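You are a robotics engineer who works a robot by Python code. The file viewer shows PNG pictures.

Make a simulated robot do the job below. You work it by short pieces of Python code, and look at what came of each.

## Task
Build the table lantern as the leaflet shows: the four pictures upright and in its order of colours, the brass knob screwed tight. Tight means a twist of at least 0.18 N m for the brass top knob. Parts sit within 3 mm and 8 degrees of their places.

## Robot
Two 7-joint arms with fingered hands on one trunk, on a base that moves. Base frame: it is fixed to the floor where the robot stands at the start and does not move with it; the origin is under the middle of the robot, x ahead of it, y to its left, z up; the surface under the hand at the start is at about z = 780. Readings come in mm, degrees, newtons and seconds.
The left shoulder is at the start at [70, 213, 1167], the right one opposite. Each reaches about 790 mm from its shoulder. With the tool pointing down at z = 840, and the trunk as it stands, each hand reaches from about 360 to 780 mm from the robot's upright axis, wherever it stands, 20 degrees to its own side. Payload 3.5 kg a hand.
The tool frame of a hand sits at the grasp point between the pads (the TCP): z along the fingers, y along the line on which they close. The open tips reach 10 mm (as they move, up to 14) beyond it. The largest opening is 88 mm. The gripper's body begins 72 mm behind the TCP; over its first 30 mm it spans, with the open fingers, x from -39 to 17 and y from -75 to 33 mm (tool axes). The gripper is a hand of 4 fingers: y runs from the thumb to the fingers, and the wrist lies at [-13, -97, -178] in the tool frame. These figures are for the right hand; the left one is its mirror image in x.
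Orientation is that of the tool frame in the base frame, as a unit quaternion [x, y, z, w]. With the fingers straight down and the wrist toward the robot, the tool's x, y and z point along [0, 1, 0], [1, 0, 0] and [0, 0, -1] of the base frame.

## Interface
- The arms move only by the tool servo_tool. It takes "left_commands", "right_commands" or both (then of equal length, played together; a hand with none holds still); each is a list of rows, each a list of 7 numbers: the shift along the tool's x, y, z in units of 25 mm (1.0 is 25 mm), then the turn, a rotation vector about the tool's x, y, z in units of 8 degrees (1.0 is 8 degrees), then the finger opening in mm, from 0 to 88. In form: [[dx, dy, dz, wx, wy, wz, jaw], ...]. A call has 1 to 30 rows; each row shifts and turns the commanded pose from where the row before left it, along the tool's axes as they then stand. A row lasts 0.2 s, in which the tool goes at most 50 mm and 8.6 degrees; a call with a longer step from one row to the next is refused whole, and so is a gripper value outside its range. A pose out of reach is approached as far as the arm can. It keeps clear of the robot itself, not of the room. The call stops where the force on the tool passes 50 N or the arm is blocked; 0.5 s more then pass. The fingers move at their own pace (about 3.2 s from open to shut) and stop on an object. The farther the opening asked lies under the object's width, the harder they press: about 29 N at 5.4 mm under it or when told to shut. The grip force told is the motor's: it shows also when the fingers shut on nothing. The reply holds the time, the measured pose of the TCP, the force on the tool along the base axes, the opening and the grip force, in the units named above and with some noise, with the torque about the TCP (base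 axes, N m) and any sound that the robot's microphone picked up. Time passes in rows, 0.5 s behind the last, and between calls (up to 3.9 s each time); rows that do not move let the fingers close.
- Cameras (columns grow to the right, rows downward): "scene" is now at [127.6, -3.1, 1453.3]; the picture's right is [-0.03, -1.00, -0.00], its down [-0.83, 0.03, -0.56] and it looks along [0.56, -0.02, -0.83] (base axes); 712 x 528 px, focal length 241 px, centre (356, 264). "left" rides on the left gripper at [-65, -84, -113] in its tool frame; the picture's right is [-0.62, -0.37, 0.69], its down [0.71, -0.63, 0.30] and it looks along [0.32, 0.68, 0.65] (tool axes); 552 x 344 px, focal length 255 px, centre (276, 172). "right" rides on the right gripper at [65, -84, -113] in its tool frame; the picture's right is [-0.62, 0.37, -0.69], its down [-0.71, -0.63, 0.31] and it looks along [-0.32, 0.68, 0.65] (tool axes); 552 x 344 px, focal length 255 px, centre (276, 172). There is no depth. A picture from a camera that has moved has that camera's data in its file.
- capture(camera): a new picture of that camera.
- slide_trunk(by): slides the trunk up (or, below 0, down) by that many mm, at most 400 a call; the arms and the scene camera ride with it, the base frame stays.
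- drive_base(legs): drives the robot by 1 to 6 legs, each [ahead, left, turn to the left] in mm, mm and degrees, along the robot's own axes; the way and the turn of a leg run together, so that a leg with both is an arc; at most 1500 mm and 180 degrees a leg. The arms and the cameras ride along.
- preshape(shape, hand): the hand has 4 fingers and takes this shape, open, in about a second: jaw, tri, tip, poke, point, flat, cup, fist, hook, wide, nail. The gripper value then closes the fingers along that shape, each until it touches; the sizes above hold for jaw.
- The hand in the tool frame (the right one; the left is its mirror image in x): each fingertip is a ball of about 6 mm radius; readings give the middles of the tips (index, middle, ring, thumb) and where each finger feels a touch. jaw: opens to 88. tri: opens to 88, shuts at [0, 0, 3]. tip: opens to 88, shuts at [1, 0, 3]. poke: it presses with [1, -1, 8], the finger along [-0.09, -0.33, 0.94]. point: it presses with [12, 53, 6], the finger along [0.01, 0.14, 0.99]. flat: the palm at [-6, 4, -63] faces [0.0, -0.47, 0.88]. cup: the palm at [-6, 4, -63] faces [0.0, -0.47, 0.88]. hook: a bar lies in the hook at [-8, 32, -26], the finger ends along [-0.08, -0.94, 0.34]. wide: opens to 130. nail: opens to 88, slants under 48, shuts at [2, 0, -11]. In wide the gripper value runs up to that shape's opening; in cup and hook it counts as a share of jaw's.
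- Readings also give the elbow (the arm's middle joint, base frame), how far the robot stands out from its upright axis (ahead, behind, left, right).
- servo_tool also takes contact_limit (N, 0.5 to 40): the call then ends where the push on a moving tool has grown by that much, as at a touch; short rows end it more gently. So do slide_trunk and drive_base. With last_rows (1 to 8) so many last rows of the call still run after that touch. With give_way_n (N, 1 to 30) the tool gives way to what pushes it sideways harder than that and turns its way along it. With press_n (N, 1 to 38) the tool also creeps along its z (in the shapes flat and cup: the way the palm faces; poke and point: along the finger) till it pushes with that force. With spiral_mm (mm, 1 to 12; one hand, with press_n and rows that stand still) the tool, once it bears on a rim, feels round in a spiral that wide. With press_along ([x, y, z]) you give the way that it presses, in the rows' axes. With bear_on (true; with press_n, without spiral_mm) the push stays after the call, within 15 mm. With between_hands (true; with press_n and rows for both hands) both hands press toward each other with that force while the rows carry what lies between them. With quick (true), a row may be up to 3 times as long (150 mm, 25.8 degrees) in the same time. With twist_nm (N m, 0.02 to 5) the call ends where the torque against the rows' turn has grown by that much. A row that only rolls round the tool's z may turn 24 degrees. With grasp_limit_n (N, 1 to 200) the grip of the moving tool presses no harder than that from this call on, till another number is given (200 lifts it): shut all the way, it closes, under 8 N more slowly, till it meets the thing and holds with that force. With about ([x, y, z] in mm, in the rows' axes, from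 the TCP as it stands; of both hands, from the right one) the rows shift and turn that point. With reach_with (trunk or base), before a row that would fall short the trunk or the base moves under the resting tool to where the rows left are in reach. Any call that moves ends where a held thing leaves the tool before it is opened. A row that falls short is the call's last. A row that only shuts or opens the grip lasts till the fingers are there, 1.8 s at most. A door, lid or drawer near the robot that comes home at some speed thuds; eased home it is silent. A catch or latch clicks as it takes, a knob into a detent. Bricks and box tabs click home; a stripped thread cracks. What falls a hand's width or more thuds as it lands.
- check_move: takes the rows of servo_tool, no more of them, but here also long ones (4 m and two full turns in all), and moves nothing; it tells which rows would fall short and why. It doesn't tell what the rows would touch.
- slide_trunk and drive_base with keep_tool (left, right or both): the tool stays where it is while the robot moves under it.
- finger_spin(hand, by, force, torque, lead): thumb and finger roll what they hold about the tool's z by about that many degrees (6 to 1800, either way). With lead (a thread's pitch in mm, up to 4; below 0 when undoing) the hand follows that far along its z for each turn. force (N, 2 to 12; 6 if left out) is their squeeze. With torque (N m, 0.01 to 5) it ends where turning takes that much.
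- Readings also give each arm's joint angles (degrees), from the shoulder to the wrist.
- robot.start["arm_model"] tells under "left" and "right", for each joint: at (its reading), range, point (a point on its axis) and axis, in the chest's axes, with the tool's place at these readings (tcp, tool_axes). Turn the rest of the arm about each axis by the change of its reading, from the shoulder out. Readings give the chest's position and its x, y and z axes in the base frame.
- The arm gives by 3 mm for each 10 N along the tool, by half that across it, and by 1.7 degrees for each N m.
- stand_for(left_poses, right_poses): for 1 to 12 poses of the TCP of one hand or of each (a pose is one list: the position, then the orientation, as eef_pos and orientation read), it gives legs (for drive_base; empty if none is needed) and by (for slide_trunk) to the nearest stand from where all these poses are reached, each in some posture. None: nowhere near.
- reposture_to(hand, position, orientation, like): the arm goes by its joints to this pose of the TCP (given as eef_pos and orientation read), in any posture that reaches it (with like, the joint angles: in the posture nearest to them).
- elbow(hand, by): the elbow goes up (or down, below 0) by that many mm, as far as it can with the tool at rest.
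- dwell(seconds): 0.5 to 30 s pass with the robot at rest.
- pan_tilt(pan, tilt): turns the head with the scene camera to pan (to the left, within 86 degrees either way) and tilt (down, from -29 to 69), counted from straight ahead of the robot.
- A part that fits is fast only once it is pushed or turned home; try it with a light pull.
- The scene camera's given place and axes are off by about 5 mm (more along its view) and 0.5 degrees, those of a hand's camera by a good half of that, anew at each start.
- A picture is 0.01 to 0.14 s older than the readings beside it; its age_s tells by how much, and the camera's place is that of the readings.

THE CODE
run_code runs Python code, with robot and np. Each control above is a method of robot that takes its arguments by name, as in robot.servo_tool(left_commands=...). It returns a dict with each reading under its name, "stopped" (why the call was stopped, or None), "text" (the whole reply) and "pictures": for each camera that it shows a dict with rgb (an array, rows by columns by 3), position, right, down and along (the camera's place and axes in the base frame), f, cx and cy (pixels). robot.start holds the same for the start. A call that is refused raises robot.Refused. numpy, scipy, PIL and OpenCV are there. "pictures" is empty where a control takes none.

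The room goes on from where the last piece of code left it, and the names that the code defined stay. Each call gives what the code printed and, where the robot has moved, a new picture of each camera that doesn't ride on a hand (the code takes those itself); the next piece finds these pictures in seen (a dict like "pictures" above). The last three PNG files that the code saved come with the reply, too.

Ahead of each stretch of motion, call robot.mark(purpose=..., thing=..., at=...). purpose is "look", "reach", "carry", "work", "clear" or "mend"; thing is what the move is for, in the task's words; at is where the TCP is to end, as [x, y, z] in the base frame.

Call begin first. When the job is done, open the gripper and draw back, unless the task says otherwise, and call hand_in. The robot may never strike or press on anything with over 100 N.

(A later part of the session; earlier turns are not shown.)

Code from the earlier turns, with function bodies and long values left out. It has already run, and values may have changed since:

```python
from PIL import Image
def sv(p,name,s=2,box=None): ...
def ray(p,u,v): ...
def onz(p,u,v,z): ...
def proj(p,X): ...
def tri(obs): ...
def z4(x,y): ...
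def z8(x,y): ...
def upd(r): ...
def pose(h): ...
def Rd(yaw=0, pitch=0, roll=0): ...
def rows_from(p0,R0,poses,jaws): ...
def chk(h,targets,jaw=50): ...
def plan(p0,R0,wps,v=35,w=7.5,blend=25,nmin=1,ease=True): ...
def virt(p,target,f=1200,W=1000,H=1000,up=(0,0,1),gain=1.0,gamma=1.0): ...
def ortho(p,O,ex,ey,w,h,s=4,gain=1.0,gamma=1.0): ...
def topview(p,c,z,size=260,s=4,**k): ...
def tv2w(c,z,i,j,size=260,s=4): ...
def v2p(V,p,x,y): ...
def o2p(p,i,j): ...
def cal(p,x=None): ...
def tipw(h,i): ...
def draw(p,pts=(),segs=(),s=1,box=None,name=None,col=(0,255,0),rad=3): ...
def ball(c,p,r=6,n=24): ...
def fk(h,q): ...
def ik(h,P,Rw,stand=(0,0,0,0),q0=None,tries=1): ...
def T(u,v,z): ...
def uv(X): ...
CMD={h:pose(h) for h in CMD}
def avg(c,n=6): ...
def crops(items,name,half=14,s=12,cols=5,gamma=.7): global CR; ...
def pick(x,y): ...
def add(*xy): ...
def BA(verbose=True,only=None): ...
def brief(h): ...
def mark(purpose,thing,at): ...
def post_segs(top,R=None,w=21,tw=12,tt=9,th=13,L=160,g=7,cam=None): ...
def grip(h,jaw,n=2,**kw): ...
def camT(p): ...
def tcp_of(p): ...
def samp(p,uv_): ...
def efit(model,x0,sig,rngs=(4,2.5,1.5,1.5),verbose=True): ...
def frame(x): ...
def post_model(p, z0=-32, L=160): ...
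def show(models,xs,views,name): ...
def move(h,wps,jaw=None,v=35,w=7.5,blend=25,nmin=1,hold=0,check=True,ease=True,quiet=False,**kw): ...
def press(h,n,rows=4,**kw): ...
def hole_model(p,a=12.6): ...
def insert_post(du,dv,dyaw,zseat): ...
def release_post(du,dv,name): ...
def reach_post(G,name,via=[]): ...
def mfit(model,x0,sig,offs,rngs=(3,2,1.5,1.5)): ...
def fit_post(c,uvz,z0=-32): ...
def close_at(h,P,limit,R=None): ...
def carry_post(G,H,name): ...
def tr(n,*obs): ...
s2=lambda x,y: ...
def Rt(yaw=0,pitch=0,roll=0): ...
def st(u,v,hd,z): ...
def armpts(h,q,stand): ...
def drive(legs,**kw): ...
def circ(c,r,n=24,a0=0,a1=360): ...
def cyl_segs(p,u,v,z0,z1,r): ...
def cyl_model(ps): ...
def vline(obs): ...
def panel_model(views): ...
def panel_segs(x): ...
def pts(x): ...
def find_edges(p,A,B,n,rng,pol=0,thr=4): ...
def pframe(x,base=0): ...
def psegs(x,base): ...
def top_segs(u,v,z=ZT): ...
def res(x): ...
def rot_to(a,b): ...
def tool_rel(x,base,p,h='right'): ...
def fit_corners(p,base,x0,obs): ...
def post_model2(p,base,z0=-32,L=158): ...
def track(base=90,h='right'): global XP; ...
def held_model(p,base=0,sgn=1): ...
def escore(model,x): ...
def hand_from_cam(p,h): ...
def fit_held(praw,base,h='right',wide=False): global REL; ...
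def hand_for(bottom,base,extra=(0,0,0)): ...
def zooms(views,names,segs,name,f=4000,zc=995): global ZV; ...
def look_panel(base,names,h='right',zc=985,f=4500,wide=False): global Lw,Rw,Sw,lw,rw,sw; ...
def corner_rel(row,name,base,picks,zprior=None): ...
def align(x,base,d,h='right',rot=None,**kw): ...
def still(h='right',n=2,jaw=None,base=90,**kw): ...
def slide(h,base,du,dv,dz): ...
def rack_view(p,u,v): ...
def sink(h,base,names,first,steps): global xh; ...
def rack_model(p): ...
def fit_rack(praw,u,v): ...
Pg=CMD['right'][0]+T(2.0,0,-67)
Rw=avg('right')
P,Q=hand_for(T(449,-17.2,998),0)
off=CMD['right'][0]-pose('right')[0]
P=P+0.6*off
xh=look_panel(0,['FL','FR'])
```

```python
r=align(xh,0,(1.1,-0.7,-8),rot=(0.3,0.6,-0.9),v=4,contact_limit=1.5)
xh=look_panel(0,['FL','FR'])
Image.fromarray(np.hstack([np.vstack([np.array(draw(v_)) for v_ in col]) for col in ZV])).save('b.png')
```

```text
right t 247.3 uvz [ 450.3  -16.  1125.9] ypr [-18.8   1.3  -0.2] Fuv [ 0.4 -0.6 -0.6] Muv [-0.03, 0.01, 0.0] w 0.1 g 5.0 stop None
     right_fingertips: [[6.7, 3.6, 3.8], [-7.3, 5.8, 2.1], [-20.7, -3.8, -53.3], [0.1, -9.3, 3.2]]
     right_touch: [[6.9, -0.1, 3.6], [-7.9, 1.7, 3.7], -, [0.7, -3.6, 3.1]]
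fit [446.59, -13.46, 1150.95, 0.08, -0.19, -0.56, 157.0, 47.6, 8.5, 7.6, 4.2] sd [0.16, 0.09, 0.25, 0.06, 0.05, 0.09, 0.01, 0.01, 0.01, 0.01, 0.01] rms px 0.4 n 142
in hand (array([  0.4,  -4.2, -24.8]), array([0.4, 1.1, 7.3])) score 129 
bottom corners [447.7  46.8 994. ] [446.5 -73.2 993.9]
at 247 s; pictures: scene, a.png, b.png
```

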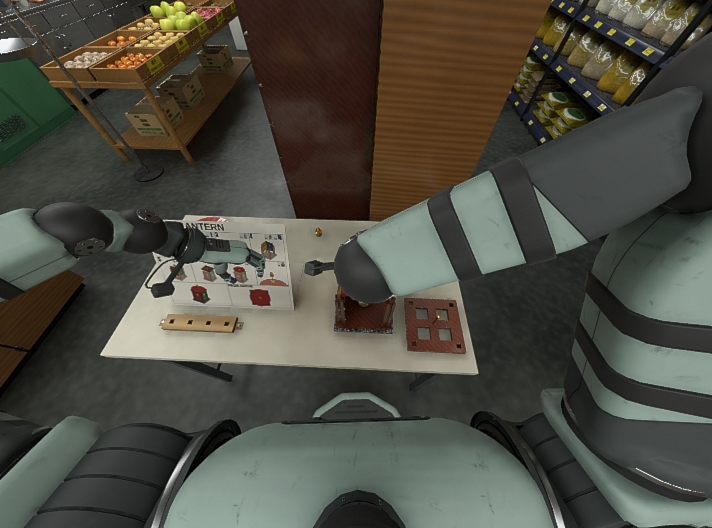

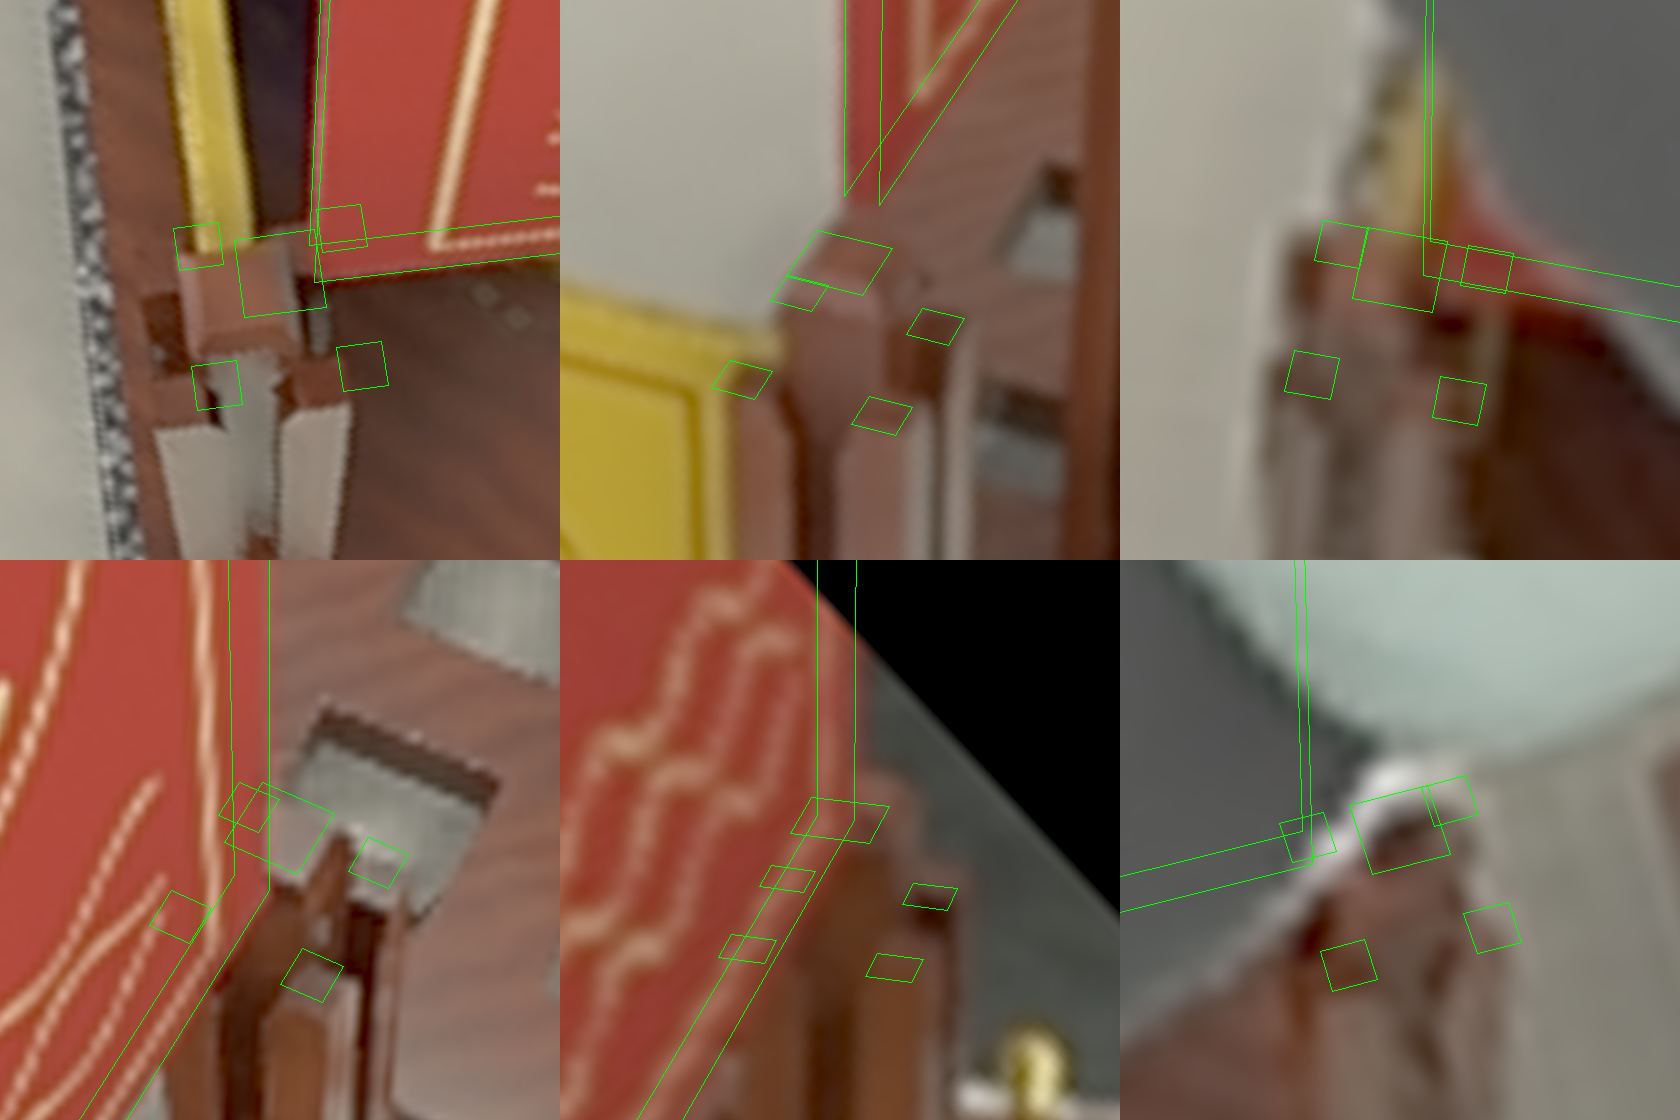

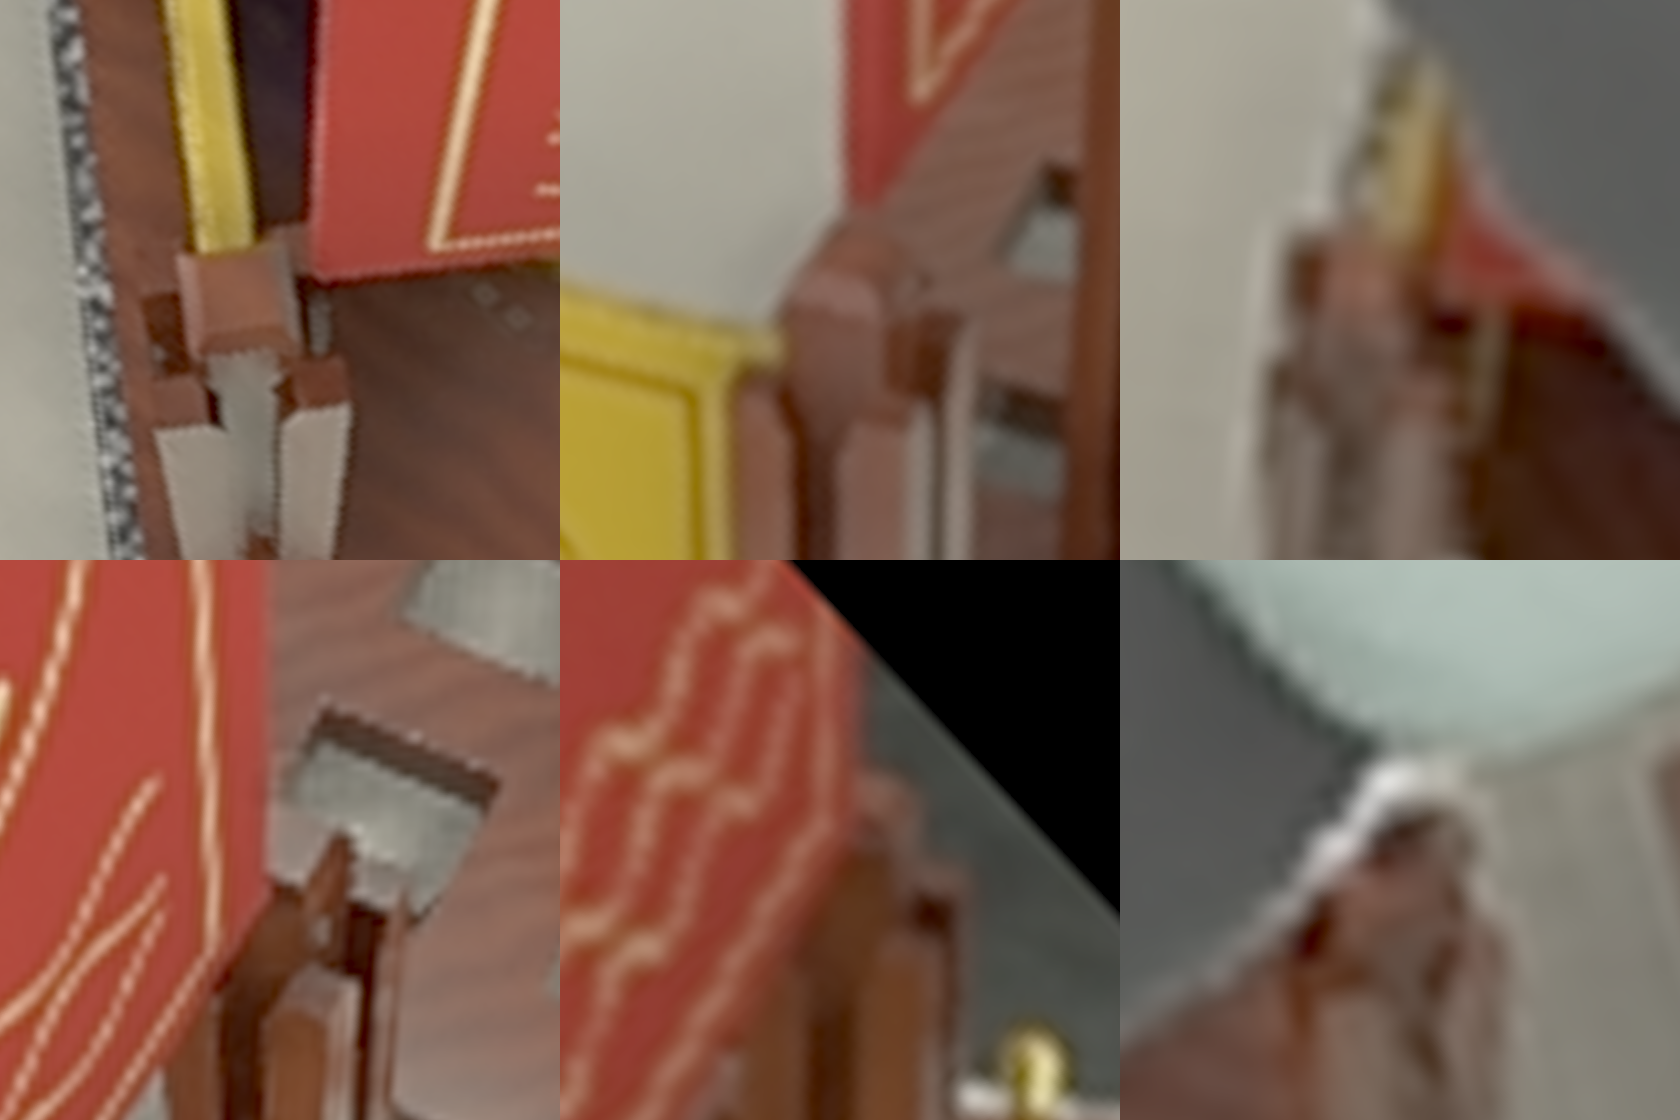

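```python
a=corner_rel(0,'FL',0,[(0,(-44,18),(315,281),-1,'xy',3),(1,(-2,-6),(843,205),1,'xy',4)])
b=corner_rel(1,'FR',0,[(0,(7,17),(270,890),-1,'xy',4),(1,(15,-8),(860,835),-1,'xy',6)])
```

```text
FL corner - tenon top (u,v,z) [ 1.6 -8.8  0.2] [ 0.4  1.2 -1.7 -0.6]
FR corner - tenon top (u,v,z) [0.5 6.6 0.9] [ 0.6  0.3 -1.  -0.2]
at 247 s; pictures: none, as the robot has not moved
```

```python
ok=sink('right',0,['FL','FR'],(-0.7,0.7),[11])
Image.fromarray(np.hstack([np.vstack([np.array(draw(v_)) for v_ in col]) for col in ZV])).save('b.png')
```

```text
fit [446.64, -14.21, 1139.01, 0.03, 0.02, -1.07, 157.0, 47.6, 8.5, 7.6, 4.2] sd [0.16, 0.09, 0.24, 0.06, 0.05, 0.09, 0.01, 0.01, 0.01, 0.01, 0.01] rms px 0.37 n 140
in hand (array([  0.4,  -4.1, -24.8]), array([0.4, 1.3, 6.8])) score 128 
bottom corners [447.7  45.9 982. ] [445.5 -74.1 982. ]
right t 248.7 uvz [ 450.2  -14.6 1114.5] ypr [-18.8   1.3  -0.2] Fuv [-0.   0.7  0.1] Muv [0.01, 0.01, 0.02] w 0.1 g 5.4 stop None
     right_fingertips: [[6.7, 3.6, 3.8], [-7.3, 5.8, 2.1], [-20.7, -3.8, -53.3], [0.1, -9.3, 3.2]]
     right_touch: [[5.8, 0.6, 3.3], [-7.2, 1.9, 3.1], -, [1.5, -3.5, 2.9]]
at 249 s; pictures: scene, a.png, b.png
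```

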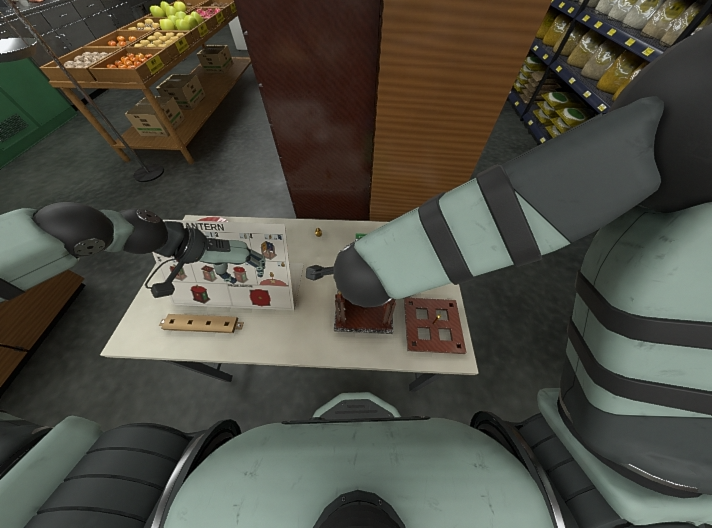

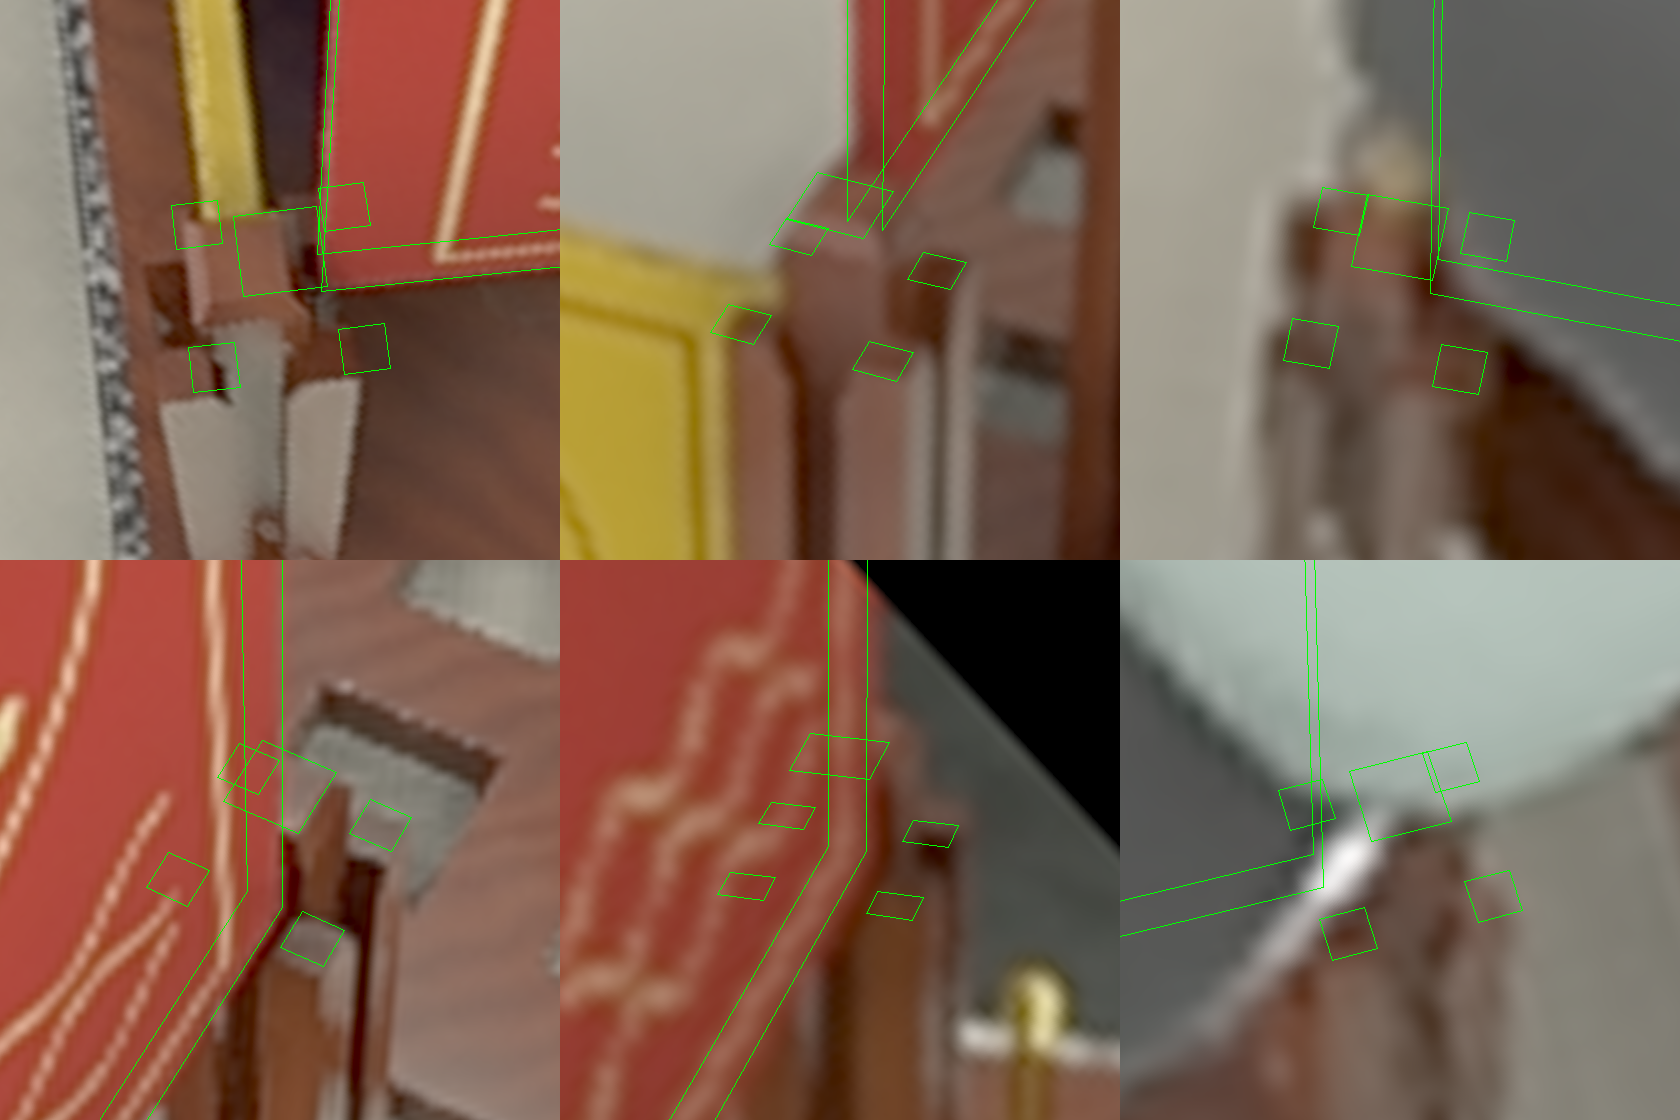

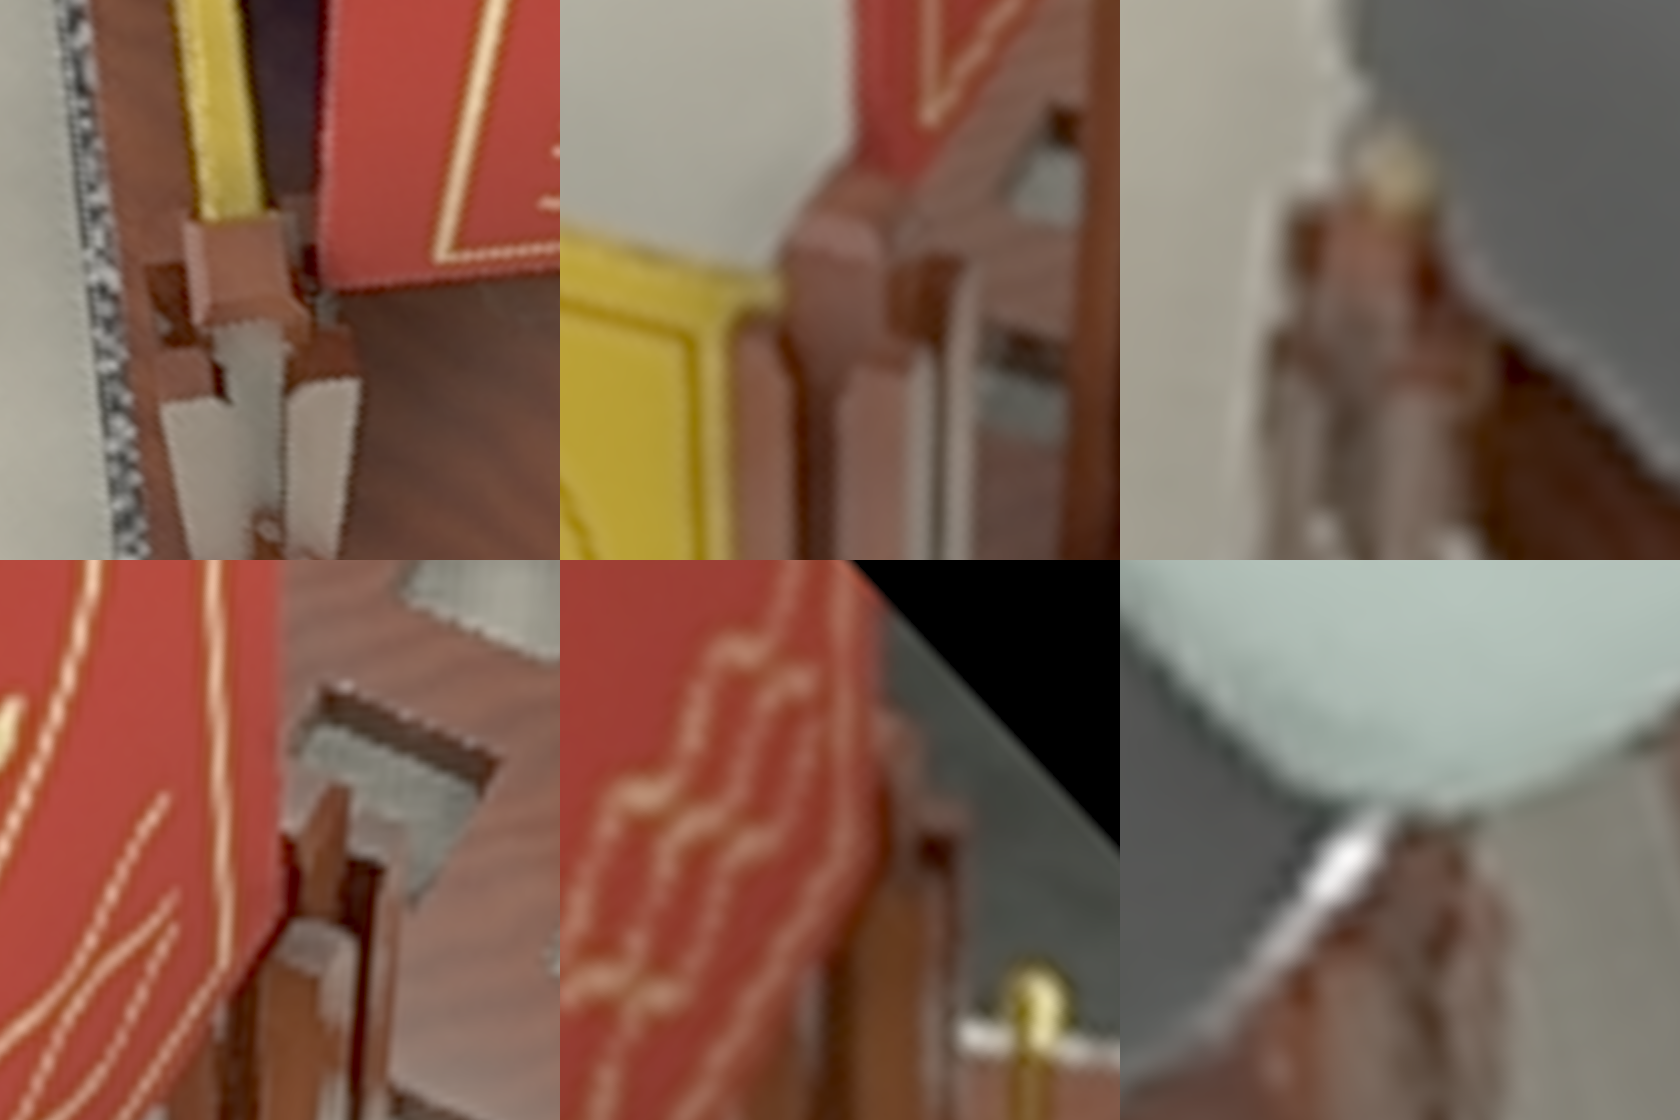

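```python
a=corner_rel(0,'FL',0,[(0,(-36,8),(322,290),-1,'xy',3),(1,(-2,-6),(857,205),1,'x',4)],zprior=-10.5)
b=corner_rel(1,'FR',0,[(0,(2,6),(283,908),-1,'xy',4),(1,(15,-8),(880,872),-1,'xy',6)],zprior=-10.5)
```

```text
FL corner - tenon top (u,v,z) [-0.7 -8.3 -6.3] [ 0.3  0.6 -0.8 -0.   1.4]
FR corner - tenon top (u,v,z) [ -1.9   6.8 -11.1] [ 0.6  0.3 -1.  -0.3 -0.2]
at 249 s; pictures: none, as the robot has not moved
```

```python
r=align(xh,0,(1.0,0.4,-1),rot=(0,0,-0.75),v=3,contact_limit=1.5,quiet=True)
ok=sink('right',0,['FL','FR'],(0,0),[12,18])
Image.fromarray(np.hstack([np.vstack([np.array(draw(v_)) for v_ in col]) for col in ZV])).save('b.png')
```

```text
fit [448.56, -13.74, 1125.6, 0.12, 0.32, 0.18, 157.0, 47.6, 8.5, 7.6, 4.2] sd [0.16, 0.09, 0.24, 0.06, 0.06, 0.09, 0.01, 0.01, 0.01, 0.01, 0.01] rms px 0.43 n 141
in hand (array([  0.5,  -3.8, -24.5]), array([0.1, 1.5, 7.2])) score 128 
bottom corners [447.5  46.6 968.7] [447.9 -73.4 968.5]
fit [447.76, -15.31, 1106.92, 0.54, 0.89, 0.29, 157.0, 47.6, 8.5, 7.6, 4.2] sd [0.17, 0.09, 0.26, 0.07, 0.06, 0.1, 0.01, 0.01, 0.01, 0.01, 0.01] rms px 0.44 n 140
in hand (array([  0.4,  -3.6, -24.8]), array([0.6, 2.1, 7.4])) score 120 
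bottom corners [445.   46.2 950.5] [445.6 -73.8 949.4]
right t 252.2 uvz [ 451.9  -18.4 1082.8] ypr [-18.    1.2   0.3] Fuv [ 0.7 -0.5 -0.5] Muv [0.03, 0.01, 0.03] w 0.1 g 5.0 stop None
     right_fingertips: [[6.7, 3.6, 3.8], [-7.3, 5.8, 2.1], [-20.7, -3.8, -53.3], [0.1, -9.3, 3.2]]
     right_touch: [[7.6, 0.2, 3.6], [-7.2, 2.2, 2.9], -, [-0.1, -3.2, 3.4]]
at 252 s; pictures: scene, a.png, b.png
```

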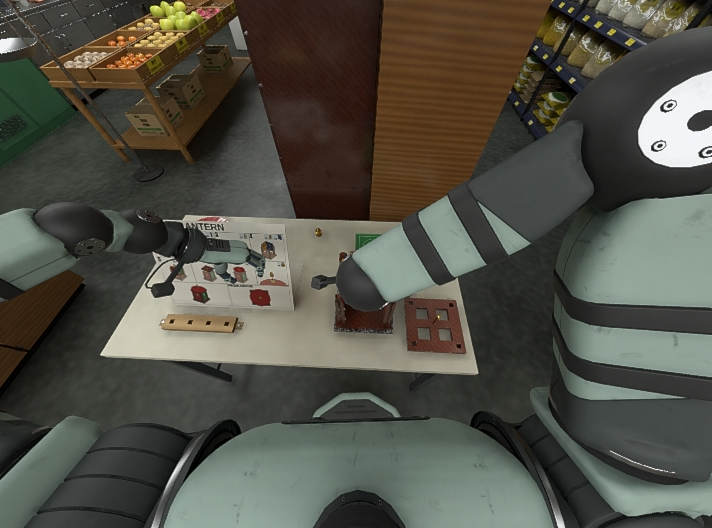

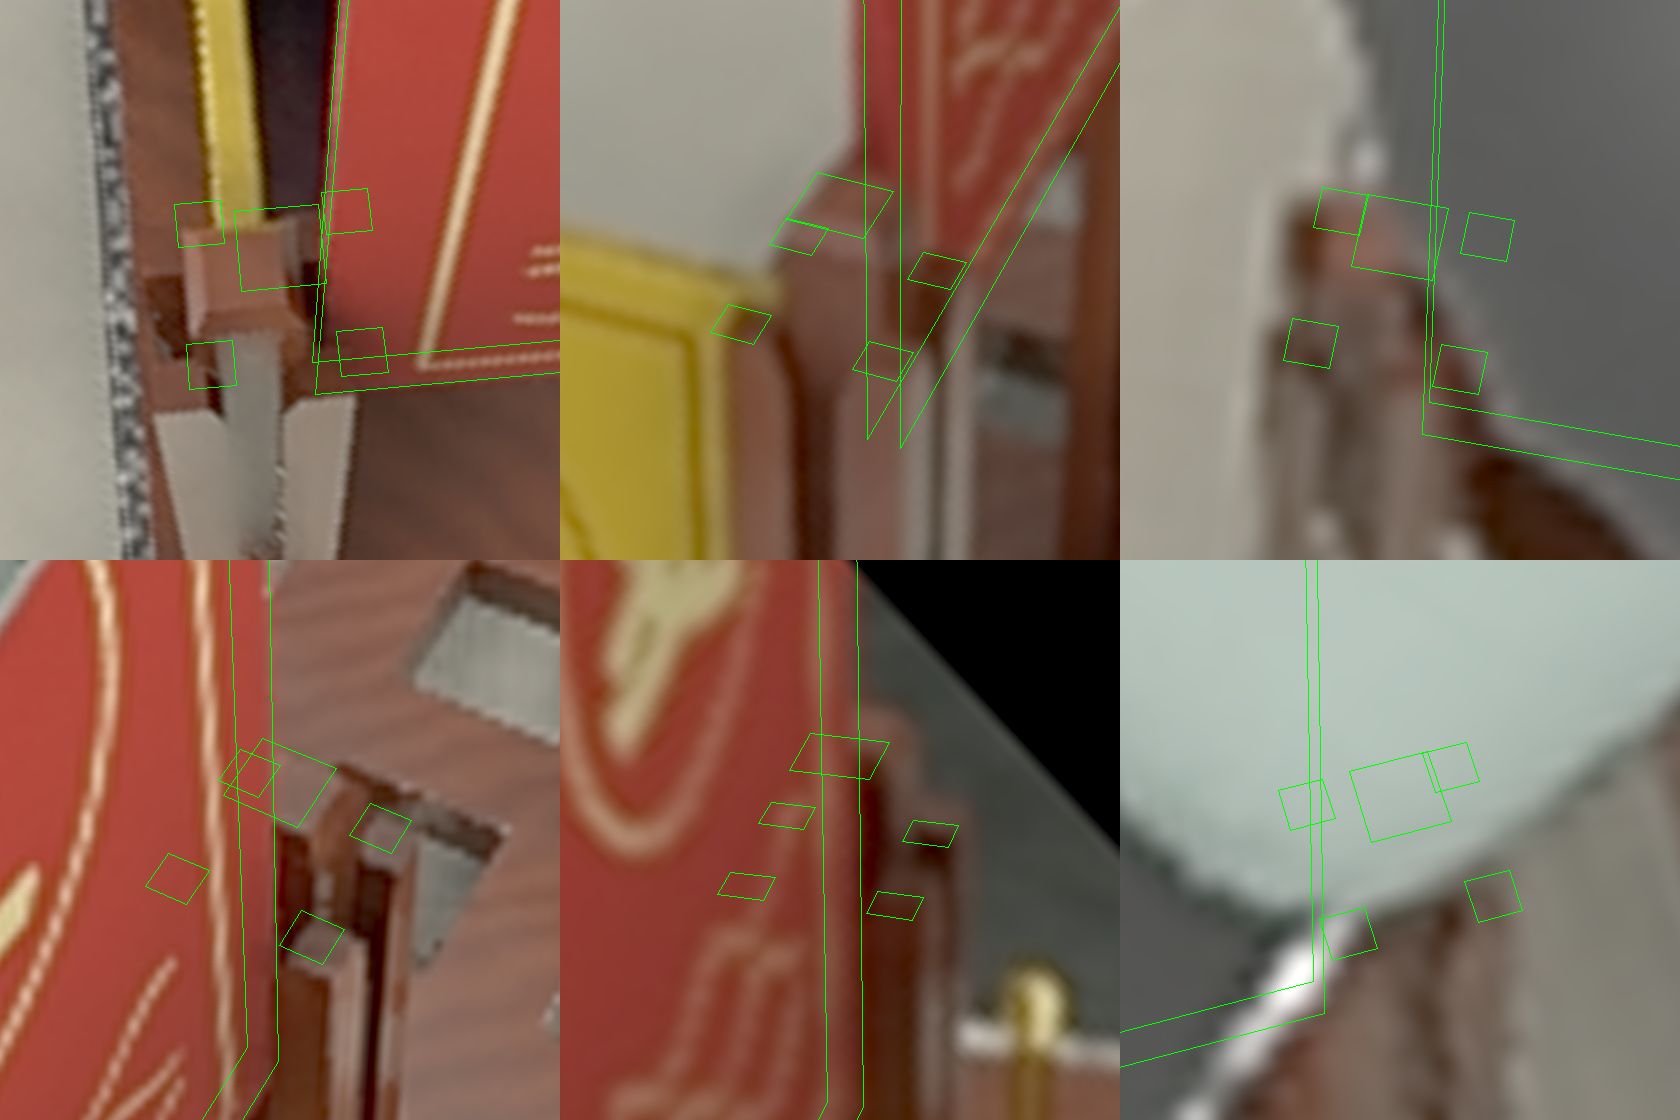

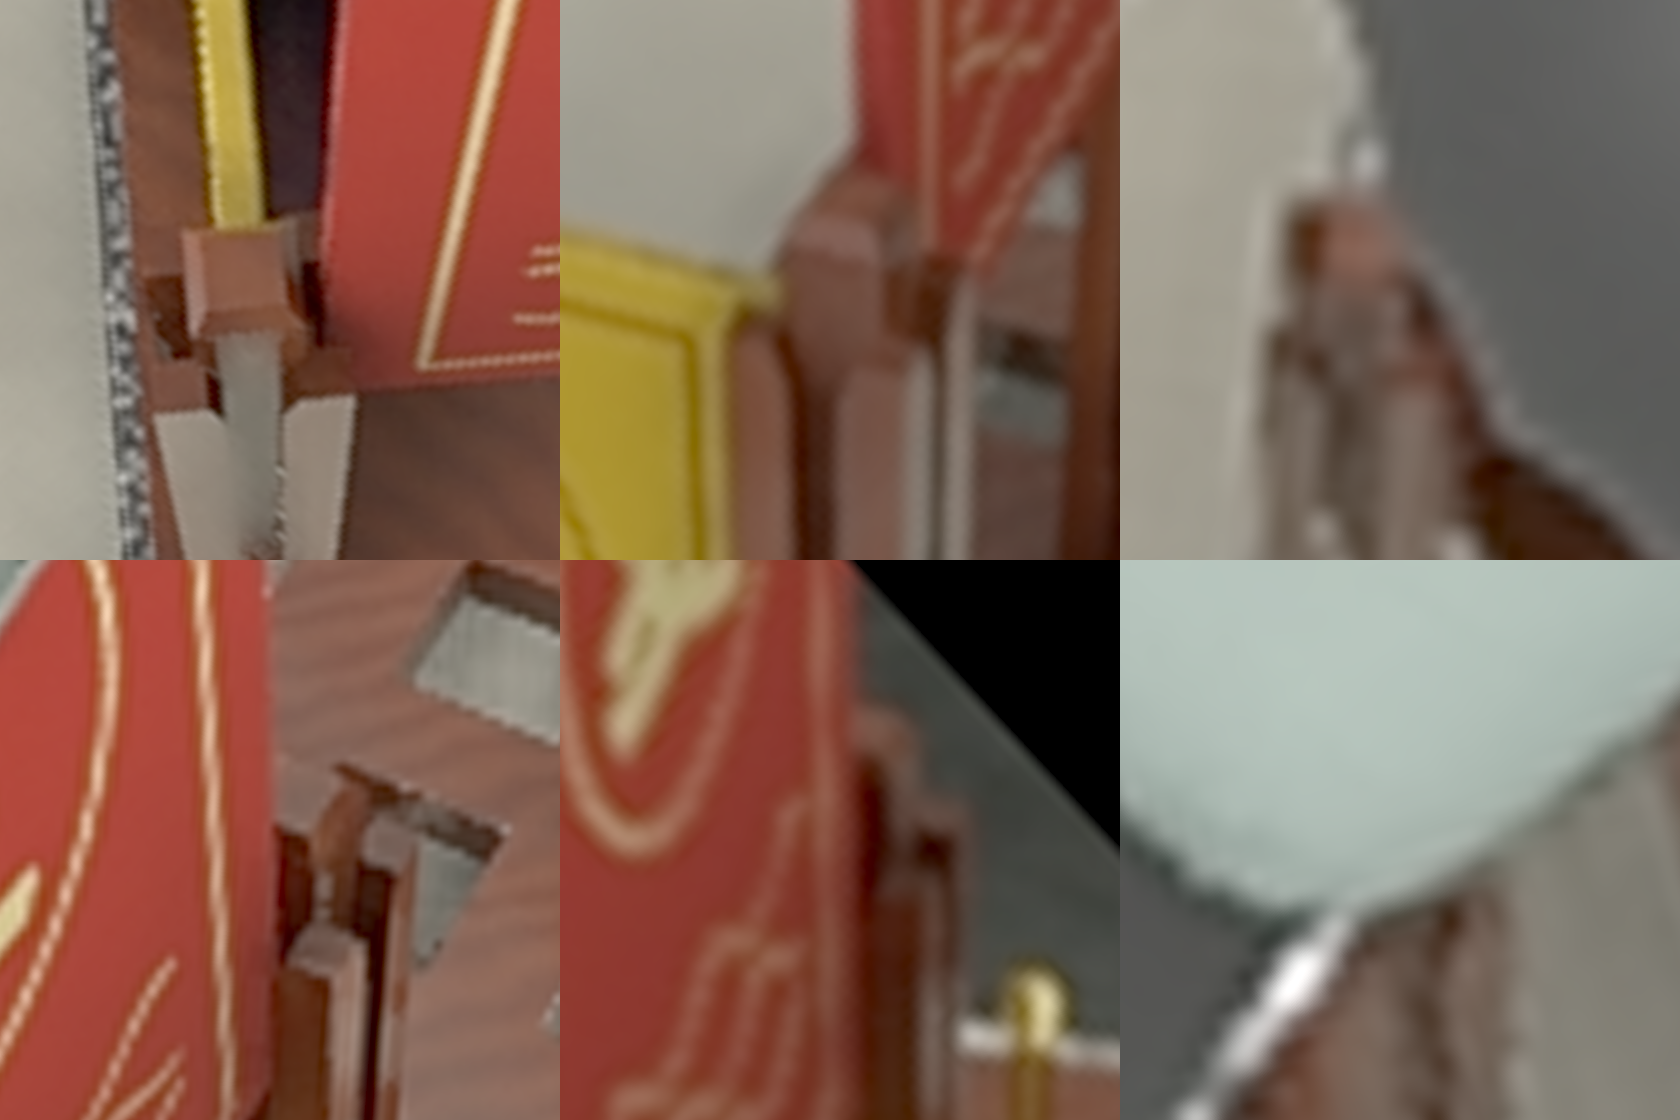

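```python
r=slide('right',0,-1.8,1.3,-142)
Rw=avg('right');Lw=avg('left')
sv(Lw,'a.png',2); sv(Rw,'b.png',2)
```

```text
right t 254.5 uvz [ 451.8  -15.4 1049. ] ypr [-18.    1.2   0.3] Fuv [-0.3 -0.7 -0.1] Muv [0.01, 0.02, 0.0] w 0.1 g 5.0 stop None
     right_fingertips: [[7.5, 4.7, 3.9], [-6.5, 6.9, 3.2], [-20.7, -3.8, -53.3], [0.2, -8.1, 3.2]]
     right_touch: [[7.5, 0.1, 4.1], [-7.9, 1.9, 3.3], -, [0.6, -4.4, 3.4]]
right t 259.3 uvz [450.5 -15.9 950.3] ypr [-18.    1.1   0.2] Fuv [-0.6 -0.5  0.6] Muv [0.0, -0.01, -0.03] w 0.1 g 5.4 stop stopped in row 13 (right hand): the force on the tool changed by as much as was asked; the commanded pose now lies on the row's line, as far along as the tool got
     right_fingertips: [[7.1, 3.3, 4.1], [-6.5, 6.9, 3.2], [-20.7, -3.8, -53.3], [0.2, -8.1, 3.2]]
     right_touch: [[6.5, -0.4, 3.7], [-7.7, 2.2, 4.1], -, [0.0, -4.0, 2.9]]
     stopped in row 13 (right hand): the force on the tool changed by as much as was asked; the commanded pose now lies on the row's line, as far along as the tool got
at 259 s; pictures: scene, a.png, b.png
```

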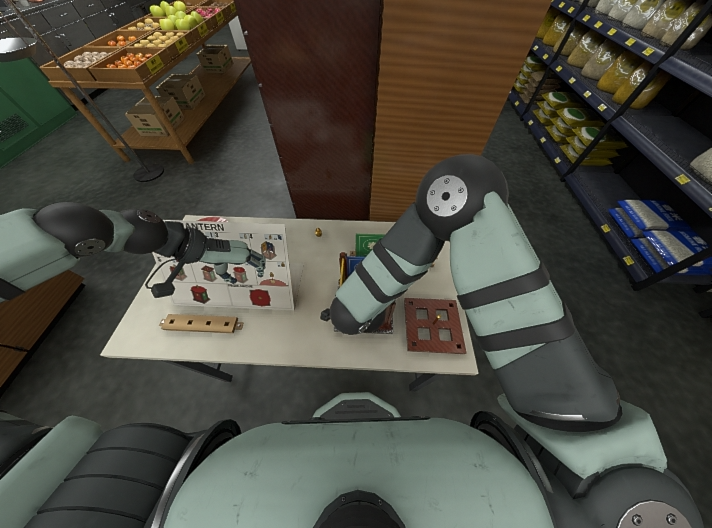

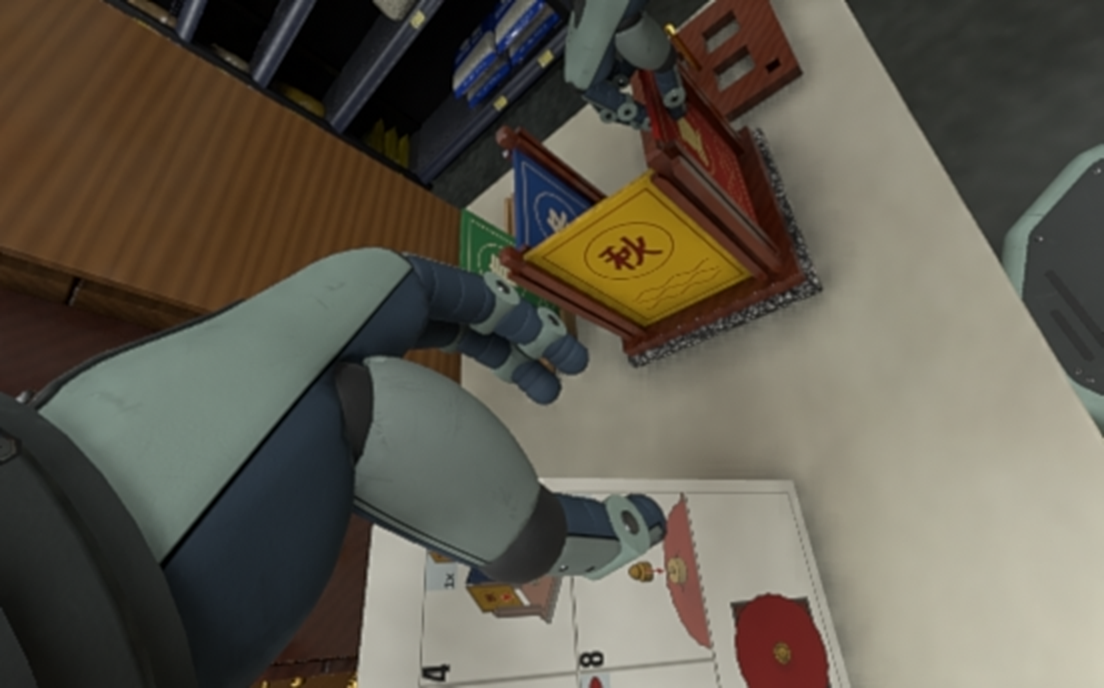

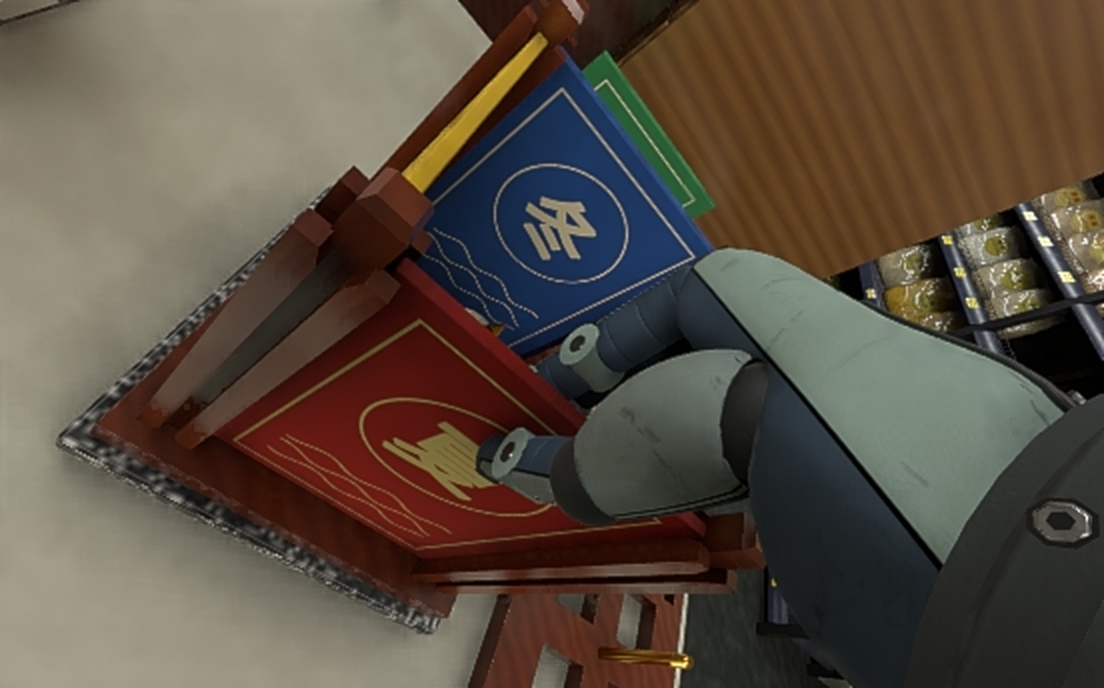

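```python
mark('clear','red picture',T(450,-16,1025))
grip('right',34,1)
CMD['right']=(pose('right')[0],CMD['right'][1])
P0=CMD['right'][0]
mark('reach','green picture',T(698,-38,922))
move('right',[(P0+[0,0,85],None),(T(660,-36,1035),Rt(-3)),(T(698,-38,985),Rt(-3))],v=30,blend=30)
Rw=avg('right'); rack_view(Rw,695,-38); xr=fit_rack(Rw,695,-38)
```

```text
right t 261.0 uvz [448.5 -16.3 951.5] ypr [-18.    1.2   0.3] Fuv [ 0.4 -0.9  0.5] Muv [-0.0, 0.01, 0.0] w 33.8 g 0.2 stop None
     right_mean force: [0.11, 0.06, -0.24]
     right_fingertips: [[6.6, 22.8, 3.2], [-6.9, 22.6, 3.8], [-21.1, -5.5, -46.8], [-0.1, -24.8, 1.9]]
right t 264.2 uvz [700.5 -36.2 984.2] ypr [-13.6  -0.2  -0. ] Fuv [ 1.3 -0.2  0.2] Muv [0.03, 0.02, 0.01] w 34.4 g 0.1 stop None
     right_fingertips: [[6.6, 22.8, 3.2], [-6.9, 22.6, 3.8], [-20.9, -5.6, -45.2], [-0.1, -24.8, 1.9]]
hand by cam [699.8 -35.3 983.6] cmd [698. -38. 985.]
fit [694.02, -36.47, 954.83, -0.18, -0.11, -0.12, 157.0, 47.6, 8.5, 7.6, 4.2] sd [0.29, 0.14, 0.7, 0.13, 0.18, 0.19, 0.01, 0.01, 0.01, 0.01, 0.01] rms px 0.27 n 103
[694.  -36.5 954.8  -0.2  -0.1  -0.1] 91.61063122534938
at 264 s; pictures: scene, b.png, a.png
```

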